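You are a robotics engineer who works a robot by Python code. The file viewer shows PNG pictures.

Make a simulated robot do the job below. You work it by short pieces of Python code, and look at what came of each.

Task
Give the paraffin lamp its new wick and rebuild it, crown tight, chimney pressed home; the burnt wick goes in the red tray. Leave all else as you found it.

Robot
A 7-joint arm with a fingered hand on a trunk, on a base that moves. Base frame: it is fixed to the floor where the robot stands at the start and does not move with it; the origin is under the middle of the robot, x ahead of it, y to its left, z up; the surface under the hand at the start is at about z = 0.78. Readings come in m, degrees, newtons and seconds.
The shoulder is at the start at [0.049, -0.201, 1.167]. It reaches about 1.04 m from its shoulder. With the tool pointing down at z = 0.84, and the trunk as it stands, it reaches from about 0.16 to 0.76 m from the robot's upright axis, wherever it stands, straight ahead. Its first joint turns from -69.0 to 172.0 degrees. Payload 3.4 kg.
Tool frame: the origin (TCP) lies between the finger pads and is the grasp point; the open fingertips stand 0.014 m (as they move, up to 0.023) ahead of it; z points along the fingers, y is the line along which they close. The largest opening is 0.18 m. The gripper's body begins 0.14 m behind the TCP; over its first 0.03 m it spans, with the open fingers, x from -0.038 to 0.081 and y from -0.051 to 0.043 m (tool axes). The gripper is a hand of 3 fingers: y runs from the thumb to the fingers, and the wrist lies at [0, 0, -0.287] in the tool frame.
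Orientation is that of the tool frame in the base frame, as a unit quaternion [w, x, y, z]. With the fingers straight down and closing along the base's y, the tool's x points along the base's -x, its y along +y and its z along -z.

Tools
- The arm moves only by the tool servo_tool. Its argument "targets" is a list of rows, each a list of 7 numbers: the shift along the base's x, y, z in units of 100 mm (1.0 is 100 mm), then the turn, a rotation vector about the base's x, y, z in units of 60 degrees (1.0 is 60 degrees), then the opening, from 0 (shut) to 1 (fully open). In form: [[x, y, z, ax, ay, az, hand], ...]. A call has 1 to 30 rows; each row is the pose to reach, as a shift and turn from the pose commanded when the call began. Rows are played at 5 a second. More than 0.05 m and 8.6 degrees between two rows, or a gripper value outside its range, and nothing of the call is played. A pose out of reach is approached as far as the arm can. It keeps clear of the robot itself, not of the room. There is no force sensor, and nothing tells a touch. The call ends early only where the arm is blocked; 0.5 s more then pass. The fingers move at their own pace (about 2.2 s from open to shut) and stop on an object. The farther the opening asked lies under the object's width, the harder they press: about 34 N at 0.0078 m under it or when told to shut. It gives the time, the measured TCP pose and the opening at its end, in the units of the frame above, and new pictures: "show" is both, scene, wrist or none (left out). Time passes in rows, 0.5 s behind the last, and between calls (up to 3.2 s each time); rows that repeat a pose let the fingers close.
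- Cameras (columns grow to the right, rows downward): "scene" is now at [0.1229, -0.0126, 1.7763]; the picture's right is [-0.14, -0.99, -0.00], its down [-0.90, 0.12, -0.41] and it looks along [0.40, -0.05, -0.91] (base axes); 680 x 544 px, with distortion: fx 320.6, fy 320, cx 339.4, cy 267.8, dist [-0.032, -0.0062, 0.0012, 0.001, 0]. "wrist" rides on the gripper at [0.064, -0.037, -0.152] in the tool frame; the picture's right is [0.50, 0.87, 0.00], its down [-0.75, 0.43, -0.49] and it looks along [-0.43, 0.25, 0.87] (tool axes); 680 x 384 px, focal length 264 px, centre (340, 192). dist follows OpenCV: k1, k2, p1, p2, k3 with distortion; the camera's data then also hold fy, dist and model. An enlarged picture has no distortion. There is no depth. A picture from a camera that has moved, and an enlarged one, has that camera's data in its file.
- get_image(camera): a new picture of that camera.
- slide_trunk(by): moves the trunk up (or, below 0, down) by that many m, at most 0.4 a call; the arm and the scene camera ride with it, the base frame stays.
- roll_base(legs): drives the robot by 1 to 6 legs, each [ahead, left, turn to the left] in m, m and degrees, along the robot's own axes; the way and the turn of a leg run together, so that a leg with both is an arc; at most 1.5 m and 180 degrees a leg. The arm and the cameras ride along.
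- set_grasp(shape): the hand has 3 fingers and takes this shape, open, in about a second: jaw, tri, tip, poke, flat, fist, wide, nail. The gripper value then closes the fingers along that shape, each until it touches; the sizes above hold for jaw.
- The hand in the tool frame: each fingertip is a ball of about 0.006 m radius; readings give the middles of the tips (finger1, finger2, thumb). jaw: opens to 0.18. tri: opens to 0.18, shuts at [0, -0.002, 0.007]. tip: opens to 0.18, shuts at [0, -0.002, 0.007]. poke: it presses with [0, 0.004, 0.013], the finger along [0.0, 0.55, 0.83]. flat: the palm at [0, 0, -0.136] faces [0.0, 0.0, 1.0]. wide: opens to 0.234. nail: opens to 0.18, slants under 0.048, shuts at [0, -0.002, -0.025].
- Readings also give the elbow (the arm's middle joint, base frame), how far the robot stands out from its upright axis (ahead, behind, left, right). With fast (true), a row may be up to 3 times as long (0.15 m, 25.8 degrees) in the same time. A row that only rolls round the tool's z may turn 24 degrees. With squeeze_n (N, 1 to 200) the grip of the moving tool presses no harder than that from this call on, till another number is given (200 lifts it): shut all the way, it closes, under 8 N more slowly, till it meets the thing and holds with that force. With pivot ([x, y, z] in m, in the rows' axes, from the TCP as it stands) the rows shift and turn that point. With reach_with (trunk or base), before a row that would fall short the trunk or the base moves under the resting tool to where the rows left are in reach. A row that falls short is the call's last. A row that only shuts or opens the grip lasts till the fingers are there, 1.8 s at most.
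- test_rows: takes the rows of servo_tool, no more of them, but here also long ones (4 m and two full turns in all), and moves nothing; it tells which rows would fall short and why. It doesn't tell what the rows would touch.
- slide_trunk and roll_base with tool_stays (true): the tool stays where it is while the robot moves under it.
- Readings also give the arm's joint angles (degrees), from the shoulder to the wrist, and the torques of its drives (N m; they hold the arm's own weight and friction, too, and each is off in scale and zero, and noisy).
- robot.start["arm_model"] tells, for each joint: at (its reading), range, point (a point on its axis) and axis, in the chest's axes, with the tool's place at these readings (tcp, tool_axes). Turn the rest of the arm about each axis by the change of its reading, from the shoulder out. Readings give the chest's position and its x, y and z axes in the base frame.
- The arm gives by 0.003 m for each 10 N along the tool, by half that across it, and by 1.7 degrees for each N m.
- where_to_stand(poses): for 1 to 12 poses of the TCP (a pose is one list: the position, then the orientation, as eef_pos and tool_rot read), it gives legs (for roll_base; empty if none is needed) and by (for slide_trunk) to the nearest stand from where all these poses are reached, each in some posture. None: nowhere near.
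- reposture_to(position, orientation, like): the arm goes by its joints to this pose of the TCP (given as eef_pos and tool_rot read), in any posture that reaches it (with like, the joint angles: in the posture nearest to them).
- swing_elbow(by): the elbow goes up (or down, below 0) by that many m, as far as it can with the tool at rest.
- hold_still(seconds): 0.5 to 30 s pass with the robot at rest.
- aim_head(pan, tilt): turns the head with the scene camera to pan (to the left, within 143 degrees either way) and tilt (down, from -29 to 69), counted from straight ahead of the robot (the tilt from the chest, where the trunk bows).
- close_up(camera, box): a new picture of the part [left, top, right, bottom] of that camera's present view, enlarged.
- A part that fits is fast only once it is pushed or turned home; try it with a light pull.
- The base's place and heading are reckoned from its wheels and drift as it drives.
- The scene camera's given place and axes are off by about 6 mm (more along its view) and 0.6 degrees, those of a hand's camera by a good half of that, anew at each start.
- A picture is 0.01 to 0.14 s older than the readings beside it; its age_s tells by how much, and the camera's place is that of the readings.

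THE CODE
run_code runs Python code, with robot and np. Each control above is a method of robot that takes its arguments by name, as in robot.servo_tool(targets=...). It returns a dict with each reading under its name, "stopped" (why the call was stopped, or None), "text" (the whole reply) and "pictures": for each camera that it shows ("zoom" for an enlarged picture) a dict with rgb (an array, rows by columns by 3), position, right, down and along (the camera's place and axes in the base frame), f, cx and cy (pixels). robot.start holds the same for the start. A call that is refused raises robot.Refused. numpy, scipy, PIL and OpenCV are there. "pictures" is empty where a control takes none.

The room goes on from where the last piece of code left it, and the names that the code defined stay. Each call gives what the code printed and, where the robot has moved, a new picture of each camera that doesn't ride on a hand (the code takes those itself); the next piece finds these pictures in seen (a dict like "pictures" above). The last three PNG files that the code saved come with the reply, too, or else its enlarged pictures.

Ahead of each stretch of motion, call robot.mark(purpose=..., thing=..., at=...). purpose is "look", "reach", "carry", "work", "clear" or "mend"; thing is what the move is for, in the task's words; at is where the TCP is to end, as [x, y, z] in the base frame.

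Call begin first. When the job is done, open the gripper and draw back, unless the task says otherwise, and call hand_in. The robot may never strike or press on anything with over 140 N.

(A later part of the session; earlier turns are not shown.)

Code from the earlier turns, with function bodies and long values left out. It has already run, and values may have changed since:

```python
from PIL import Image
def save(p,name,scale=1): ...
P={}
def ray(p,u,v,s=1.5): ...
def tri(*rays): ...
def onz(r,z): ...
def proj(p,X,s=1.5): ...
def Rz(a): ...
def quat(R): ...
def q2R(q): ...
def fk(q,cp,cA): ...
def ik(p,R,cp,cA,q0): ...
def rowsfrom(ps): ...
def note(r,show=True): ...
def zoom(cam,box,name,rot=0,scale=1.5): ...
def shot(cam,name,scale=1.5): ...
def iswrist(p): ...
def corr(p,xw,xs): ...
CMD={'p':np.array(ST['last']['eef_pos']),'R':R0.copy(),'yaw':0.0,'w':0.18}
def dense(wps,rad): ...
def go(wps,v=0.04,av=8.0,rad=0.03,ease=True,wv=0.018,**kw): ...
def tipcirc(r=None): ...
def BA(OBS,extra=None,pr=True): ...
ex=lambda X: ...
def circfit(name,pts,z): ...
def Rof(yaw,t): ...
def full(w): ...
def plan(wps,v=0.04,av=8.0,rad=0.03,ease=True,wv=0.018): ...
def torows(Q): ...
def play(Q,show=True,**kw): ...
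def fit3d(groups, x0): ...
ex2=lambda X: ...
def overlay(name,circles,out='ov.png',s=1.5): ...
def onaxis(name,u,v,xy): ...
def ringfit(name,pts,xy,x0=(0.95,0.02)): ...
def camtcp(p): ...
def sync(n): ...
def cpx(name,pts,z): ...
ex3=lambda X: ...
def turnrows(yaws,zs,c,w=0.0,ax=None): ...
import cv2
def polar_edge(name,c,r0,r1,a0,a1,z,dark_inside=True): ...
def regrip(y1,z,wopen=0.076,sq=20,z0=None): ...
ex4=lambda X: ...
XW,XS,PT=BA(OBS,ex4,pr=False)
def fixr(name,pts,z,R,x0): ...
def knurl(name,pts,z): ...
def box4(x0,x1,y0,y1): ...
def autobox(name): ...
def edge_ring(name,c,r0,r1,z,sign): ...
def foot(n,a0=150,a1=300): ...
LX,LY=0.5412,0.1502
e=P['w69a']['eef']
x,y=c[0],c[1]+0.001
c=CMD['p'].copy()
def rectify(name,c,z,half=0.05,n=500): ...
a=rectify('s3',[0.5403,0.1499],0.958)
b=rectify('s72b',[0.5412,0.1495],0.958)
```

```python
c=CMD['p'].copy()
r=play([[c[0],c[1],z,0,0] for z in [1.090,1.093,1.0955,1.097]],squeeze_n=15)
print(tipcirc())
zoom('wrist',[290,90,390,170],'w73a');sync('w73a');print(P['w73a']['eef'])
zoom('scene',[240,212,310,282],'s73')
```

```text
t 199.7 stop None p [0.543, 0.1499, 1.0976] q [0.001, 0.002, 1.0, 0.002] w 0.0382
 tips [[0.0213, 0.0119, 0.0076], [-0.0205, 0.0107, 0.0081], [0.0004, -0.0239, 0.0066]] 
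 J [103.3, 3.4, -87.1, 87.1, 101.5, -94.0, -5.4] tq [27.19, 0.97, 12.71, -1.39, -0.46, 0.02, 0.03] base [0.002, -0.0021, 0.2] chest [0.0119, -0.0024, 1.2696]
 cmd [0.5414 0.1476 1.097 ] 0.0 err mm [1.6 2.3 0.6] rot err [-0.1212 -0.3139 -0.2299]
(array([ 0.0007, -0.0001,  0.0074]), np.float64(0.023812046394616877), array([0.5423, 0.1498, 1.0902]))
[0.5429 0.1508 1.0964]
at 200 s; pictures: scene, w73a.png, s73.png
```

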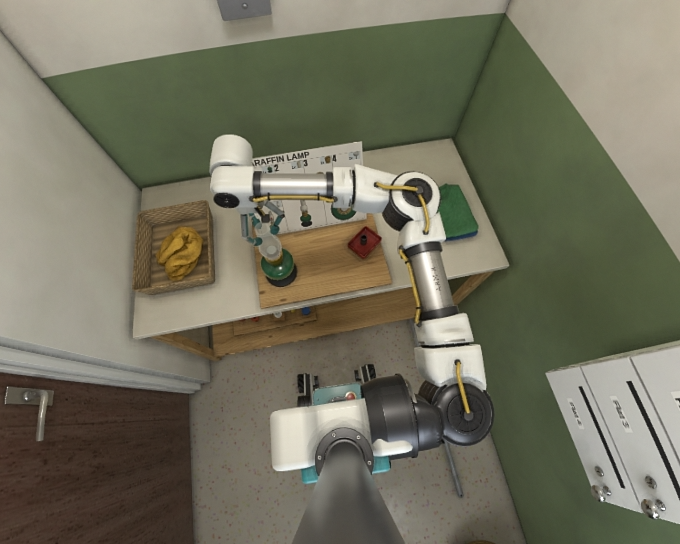

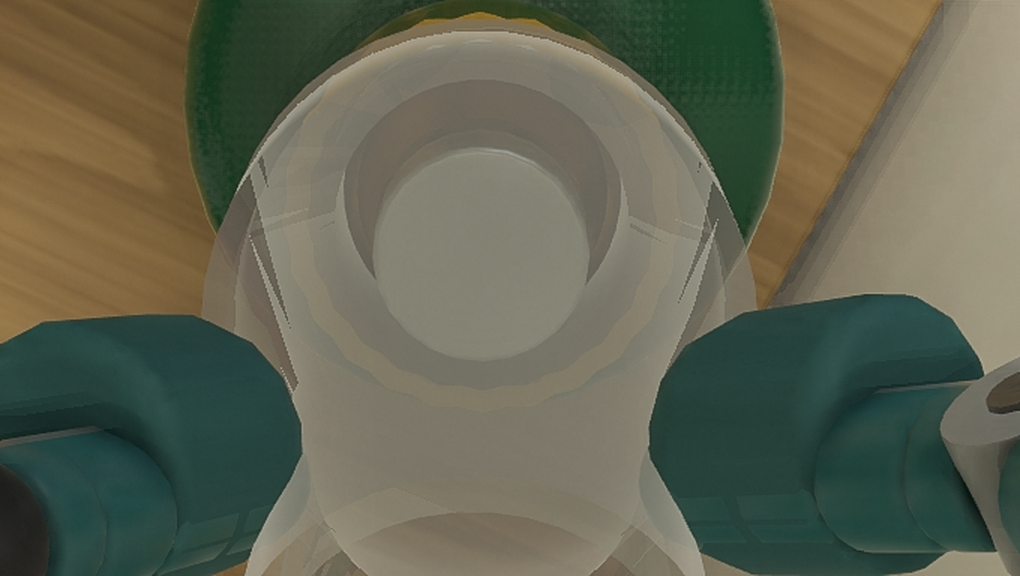

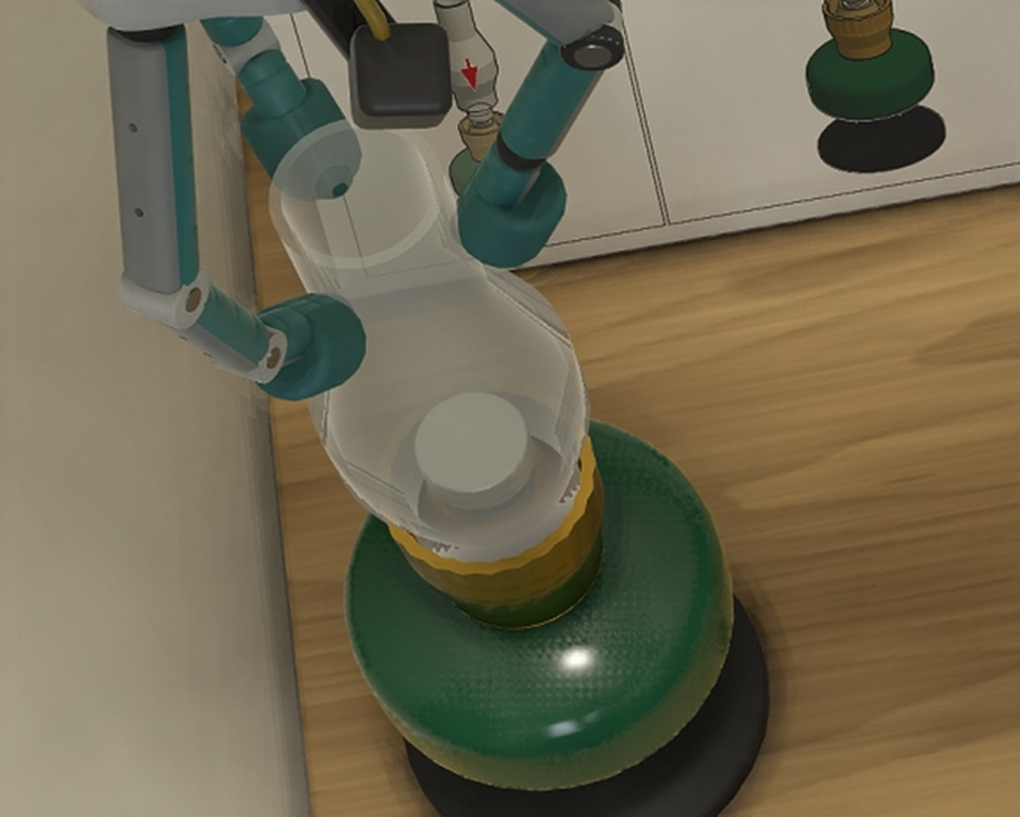

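```python
c=CMD['p'].copy()
r=play([[c[0],c[1],z,0,0] for z in [1.098,1.0987]])
print(tipcirc())
zoom('wrist',[290,90,390,170],'w74a');sync('w74a');print(P['w74a']['eef'])
zoom('scene',[240,212,310,282],'s74')
```

```text
t 200.4 stop None p [0.5428, 0.1496, 1.0979] q [0.001, 0.002, 1.0, 0.003] w 0.0382
 tips [[0.0213, 0.0119, 0.0076], [-0.02, 0.0112, 0.007], [0.0004, -0.0239, 0.0066]] 
 J [103.4, 3.5, -87.0, 87.3, 101.5, -94.0, -5.3] tq [28.21, 1.66, 13.35, -2.02, -0.44, -0.29, 0.08] base [0.002, -0.0021, 0.2] chest [0.0124, -0.0021, 1.2695]
 cmd [0.5414 0.1476 1.0987] 0.0 err mm [ 1.4  2.  -0.8] rot err [-0.0066 -0.3139 -0.2301]
(array([ 0.0008, -0.0002,  0.0071]), np.float64(0.023743104442264032), array([0.542 , 0.1495, 1.0908]))
[0.5428 0.1508 1.0968]
at 200 s; pictures: scene, w74a.png, s74.png
```

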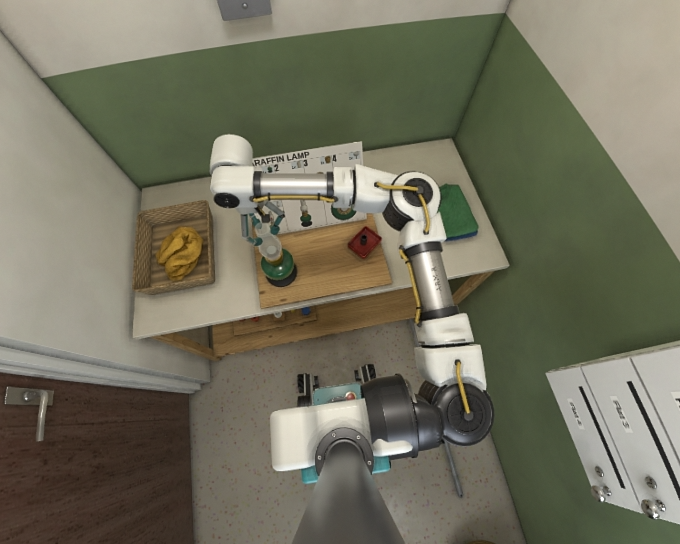

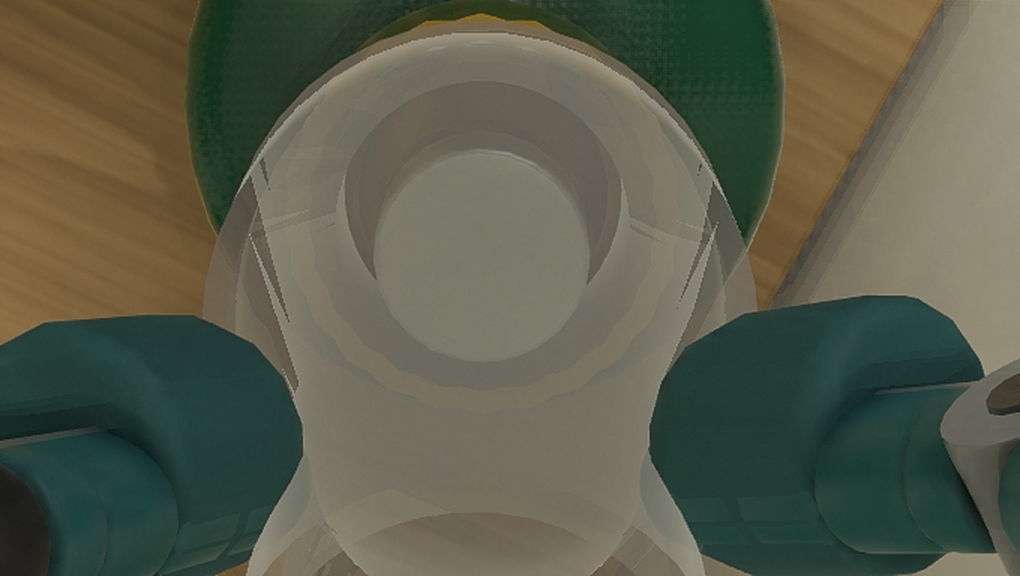

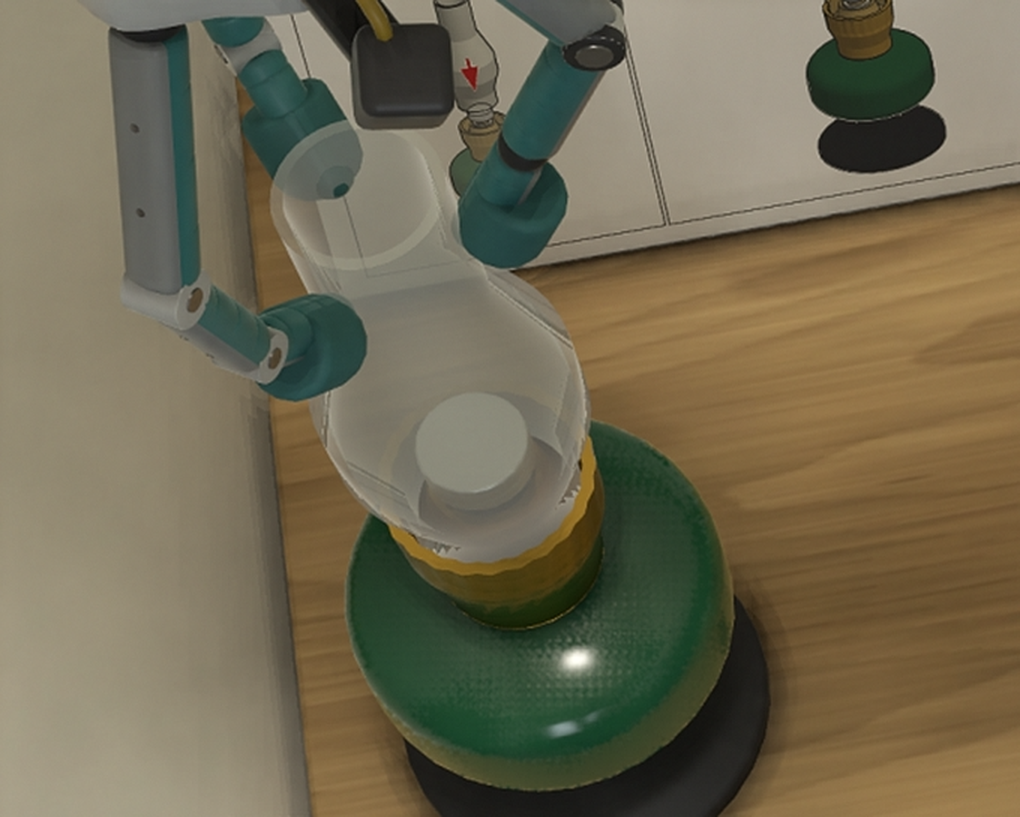

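```python
c=CMD['p'].copy()
robot.mark(purpose='clear',thing='chimney',at=[0.43,-0.03,1.15])
r=play([[c[0],c[1],1.0965,0,0],[c[0],c[1],1.095,0,0],[c[0],c[1],1.095,0,0.066]],show=False)
Q=plan([[c[0],c[1],1.16,0,0.085,0,0],[0.43,-0.03,1.15,0,0.18,0,0]],v=0.035,rad=[0.018])
print(robot.test_rows(targets=torows(Q))['text'])
r=play(Q)
zoom('scene',[225,205,405,325],'s_end')
zoom('scene',[240,212,310,292],'s_end2')
shot('wrist','w_end')
```

```text
every row is in reach
fingertips at the last pose, as now bent (base frame): [[0.396, -0.008, 1.143], [0.464, -0.008, 1.143], [0.43, -0.068, 1.143]]
t 205.0 stop None p [0.4288, -0.0271, 1.1509] q [0.001, 0.002, 1.0, 0.002] w 0.1763
 tips [[0.0825, 0.0478, 0.0069], [-0.0839, 0.0482, 0.007], [0.0001, -0.095, 0.007]] 
 J [109.7, 32.2, -80.3, 123.1, 113.4, -97.3, 3.9] tq [22.18, -1.05, 10.4, -3.61, -0.67, -0.04, -0.14] base [0.002, -0.0021, 0.2] chest [0.01, -0.0049, 1.2659]
 cmd [ 0.43 -0.03  1.15] 0.0 err mm [-1.2  2.9  0.9] rot err [ 0.2292 -0.1146 -0.2292]
at 205 s; pictures: scene, s_end.png, s_end2.png, w_end.png
```

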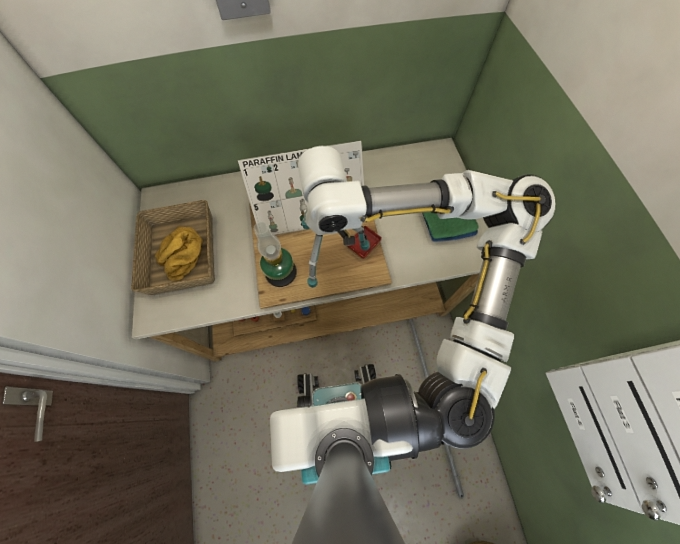

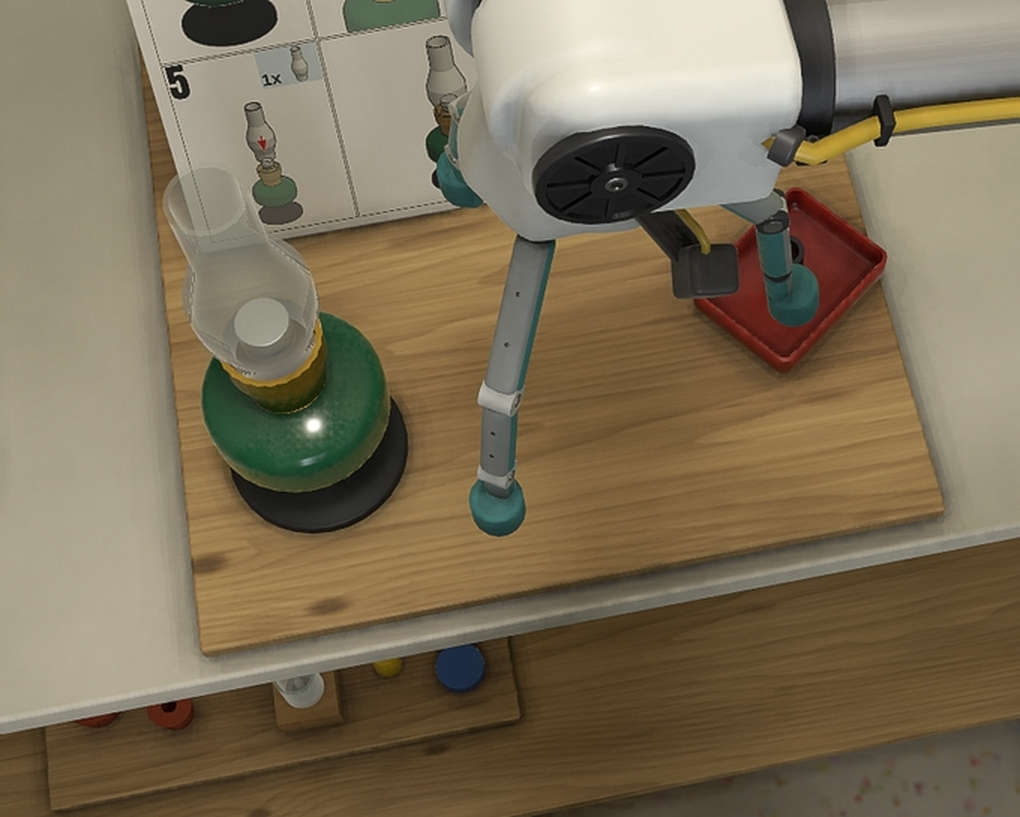

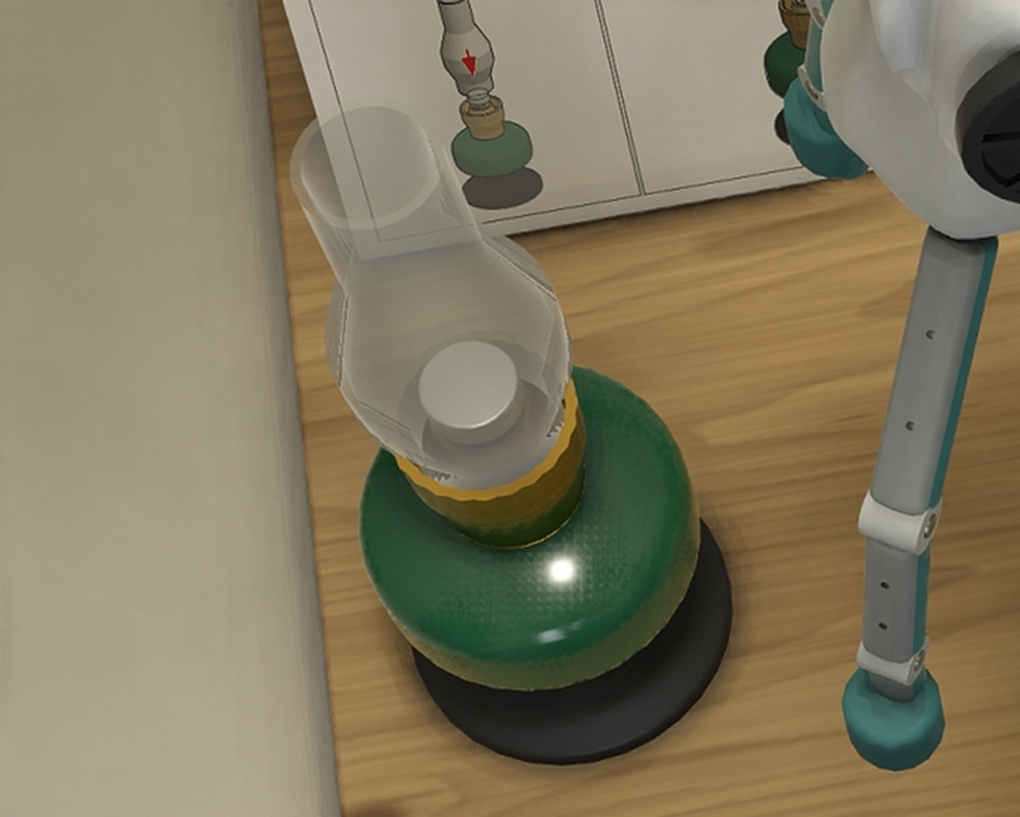

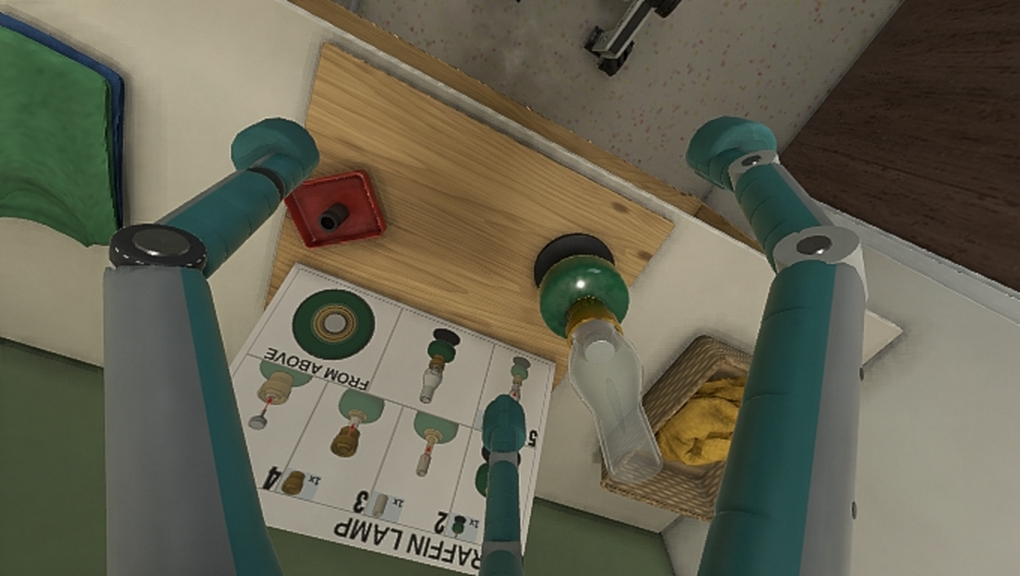

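```python
zoom('wrist',[360,190,470,335],'w_end2');sync('w_end2')
print('scene top',circfit('s_end2',box4(291,449,98,229),1.111),'spreader',circfit('s_end2',box4(419,518,341,430),0.9803))
print('orig  top',circfit('s2',box4(358,498,475,591),1.111),'spreader',circfit('s2',box4(468,556,686,765),0.9803))
a=rectify('s2',[0.5401,0.1499],0.958);b=rectify('s_end2',circfit('s_end2',box4(419,518,341,430),0.9803)[0][:2],0.958)
Image.fromarray(np.hstack([a,b])).save('cmp.png')
```

```text
scene top (array([0.5419, 0.1491, 1.111 ]), np.float64(0.0211), array([ 0.0004,  0.0004, -0.0004, -0.0004])) spreader (array([0.5405, 0.1492, 0.9803]), np.float64(0.0154), array([-0.0001, -0.0001,  0.0001,  0.0001]))
orig  top (array([0.5405, 0.1495, 1.111 ]), np.float64(0.0213), array([ 0.0004,  0.0004, -0.0004, -0.0005])) spreader (array([0.5399, 0.1499, 0.9803]), np.float64(0.0156), array([-0.0001, -0.0001,  0.0001,  0.0001]))
at 205 s; pictures: w_end2.png, cmp.png
```

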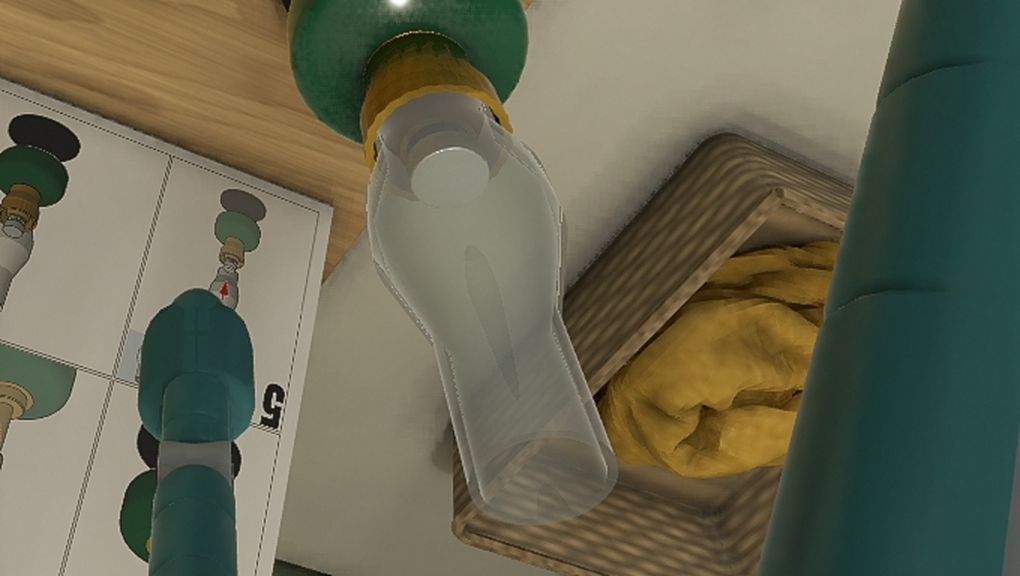

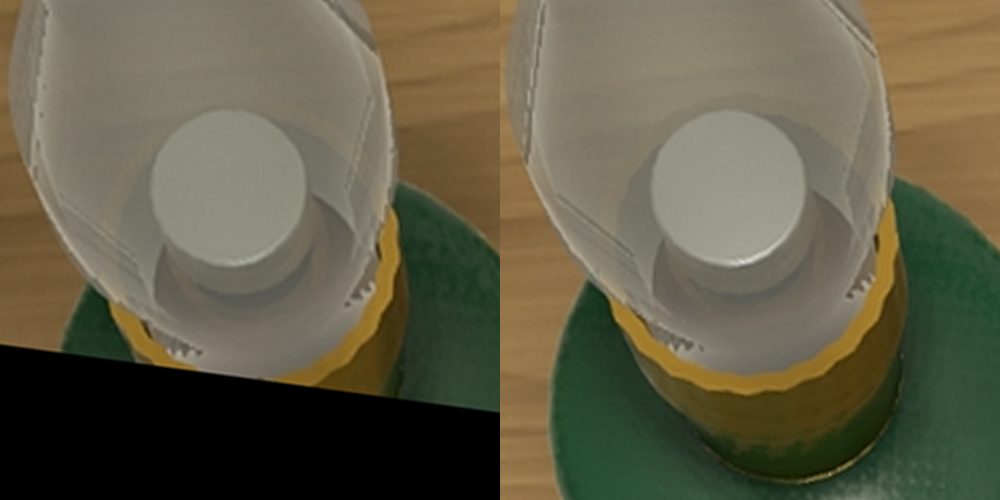

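Request:
hand_in()

```text
Handed in.
```

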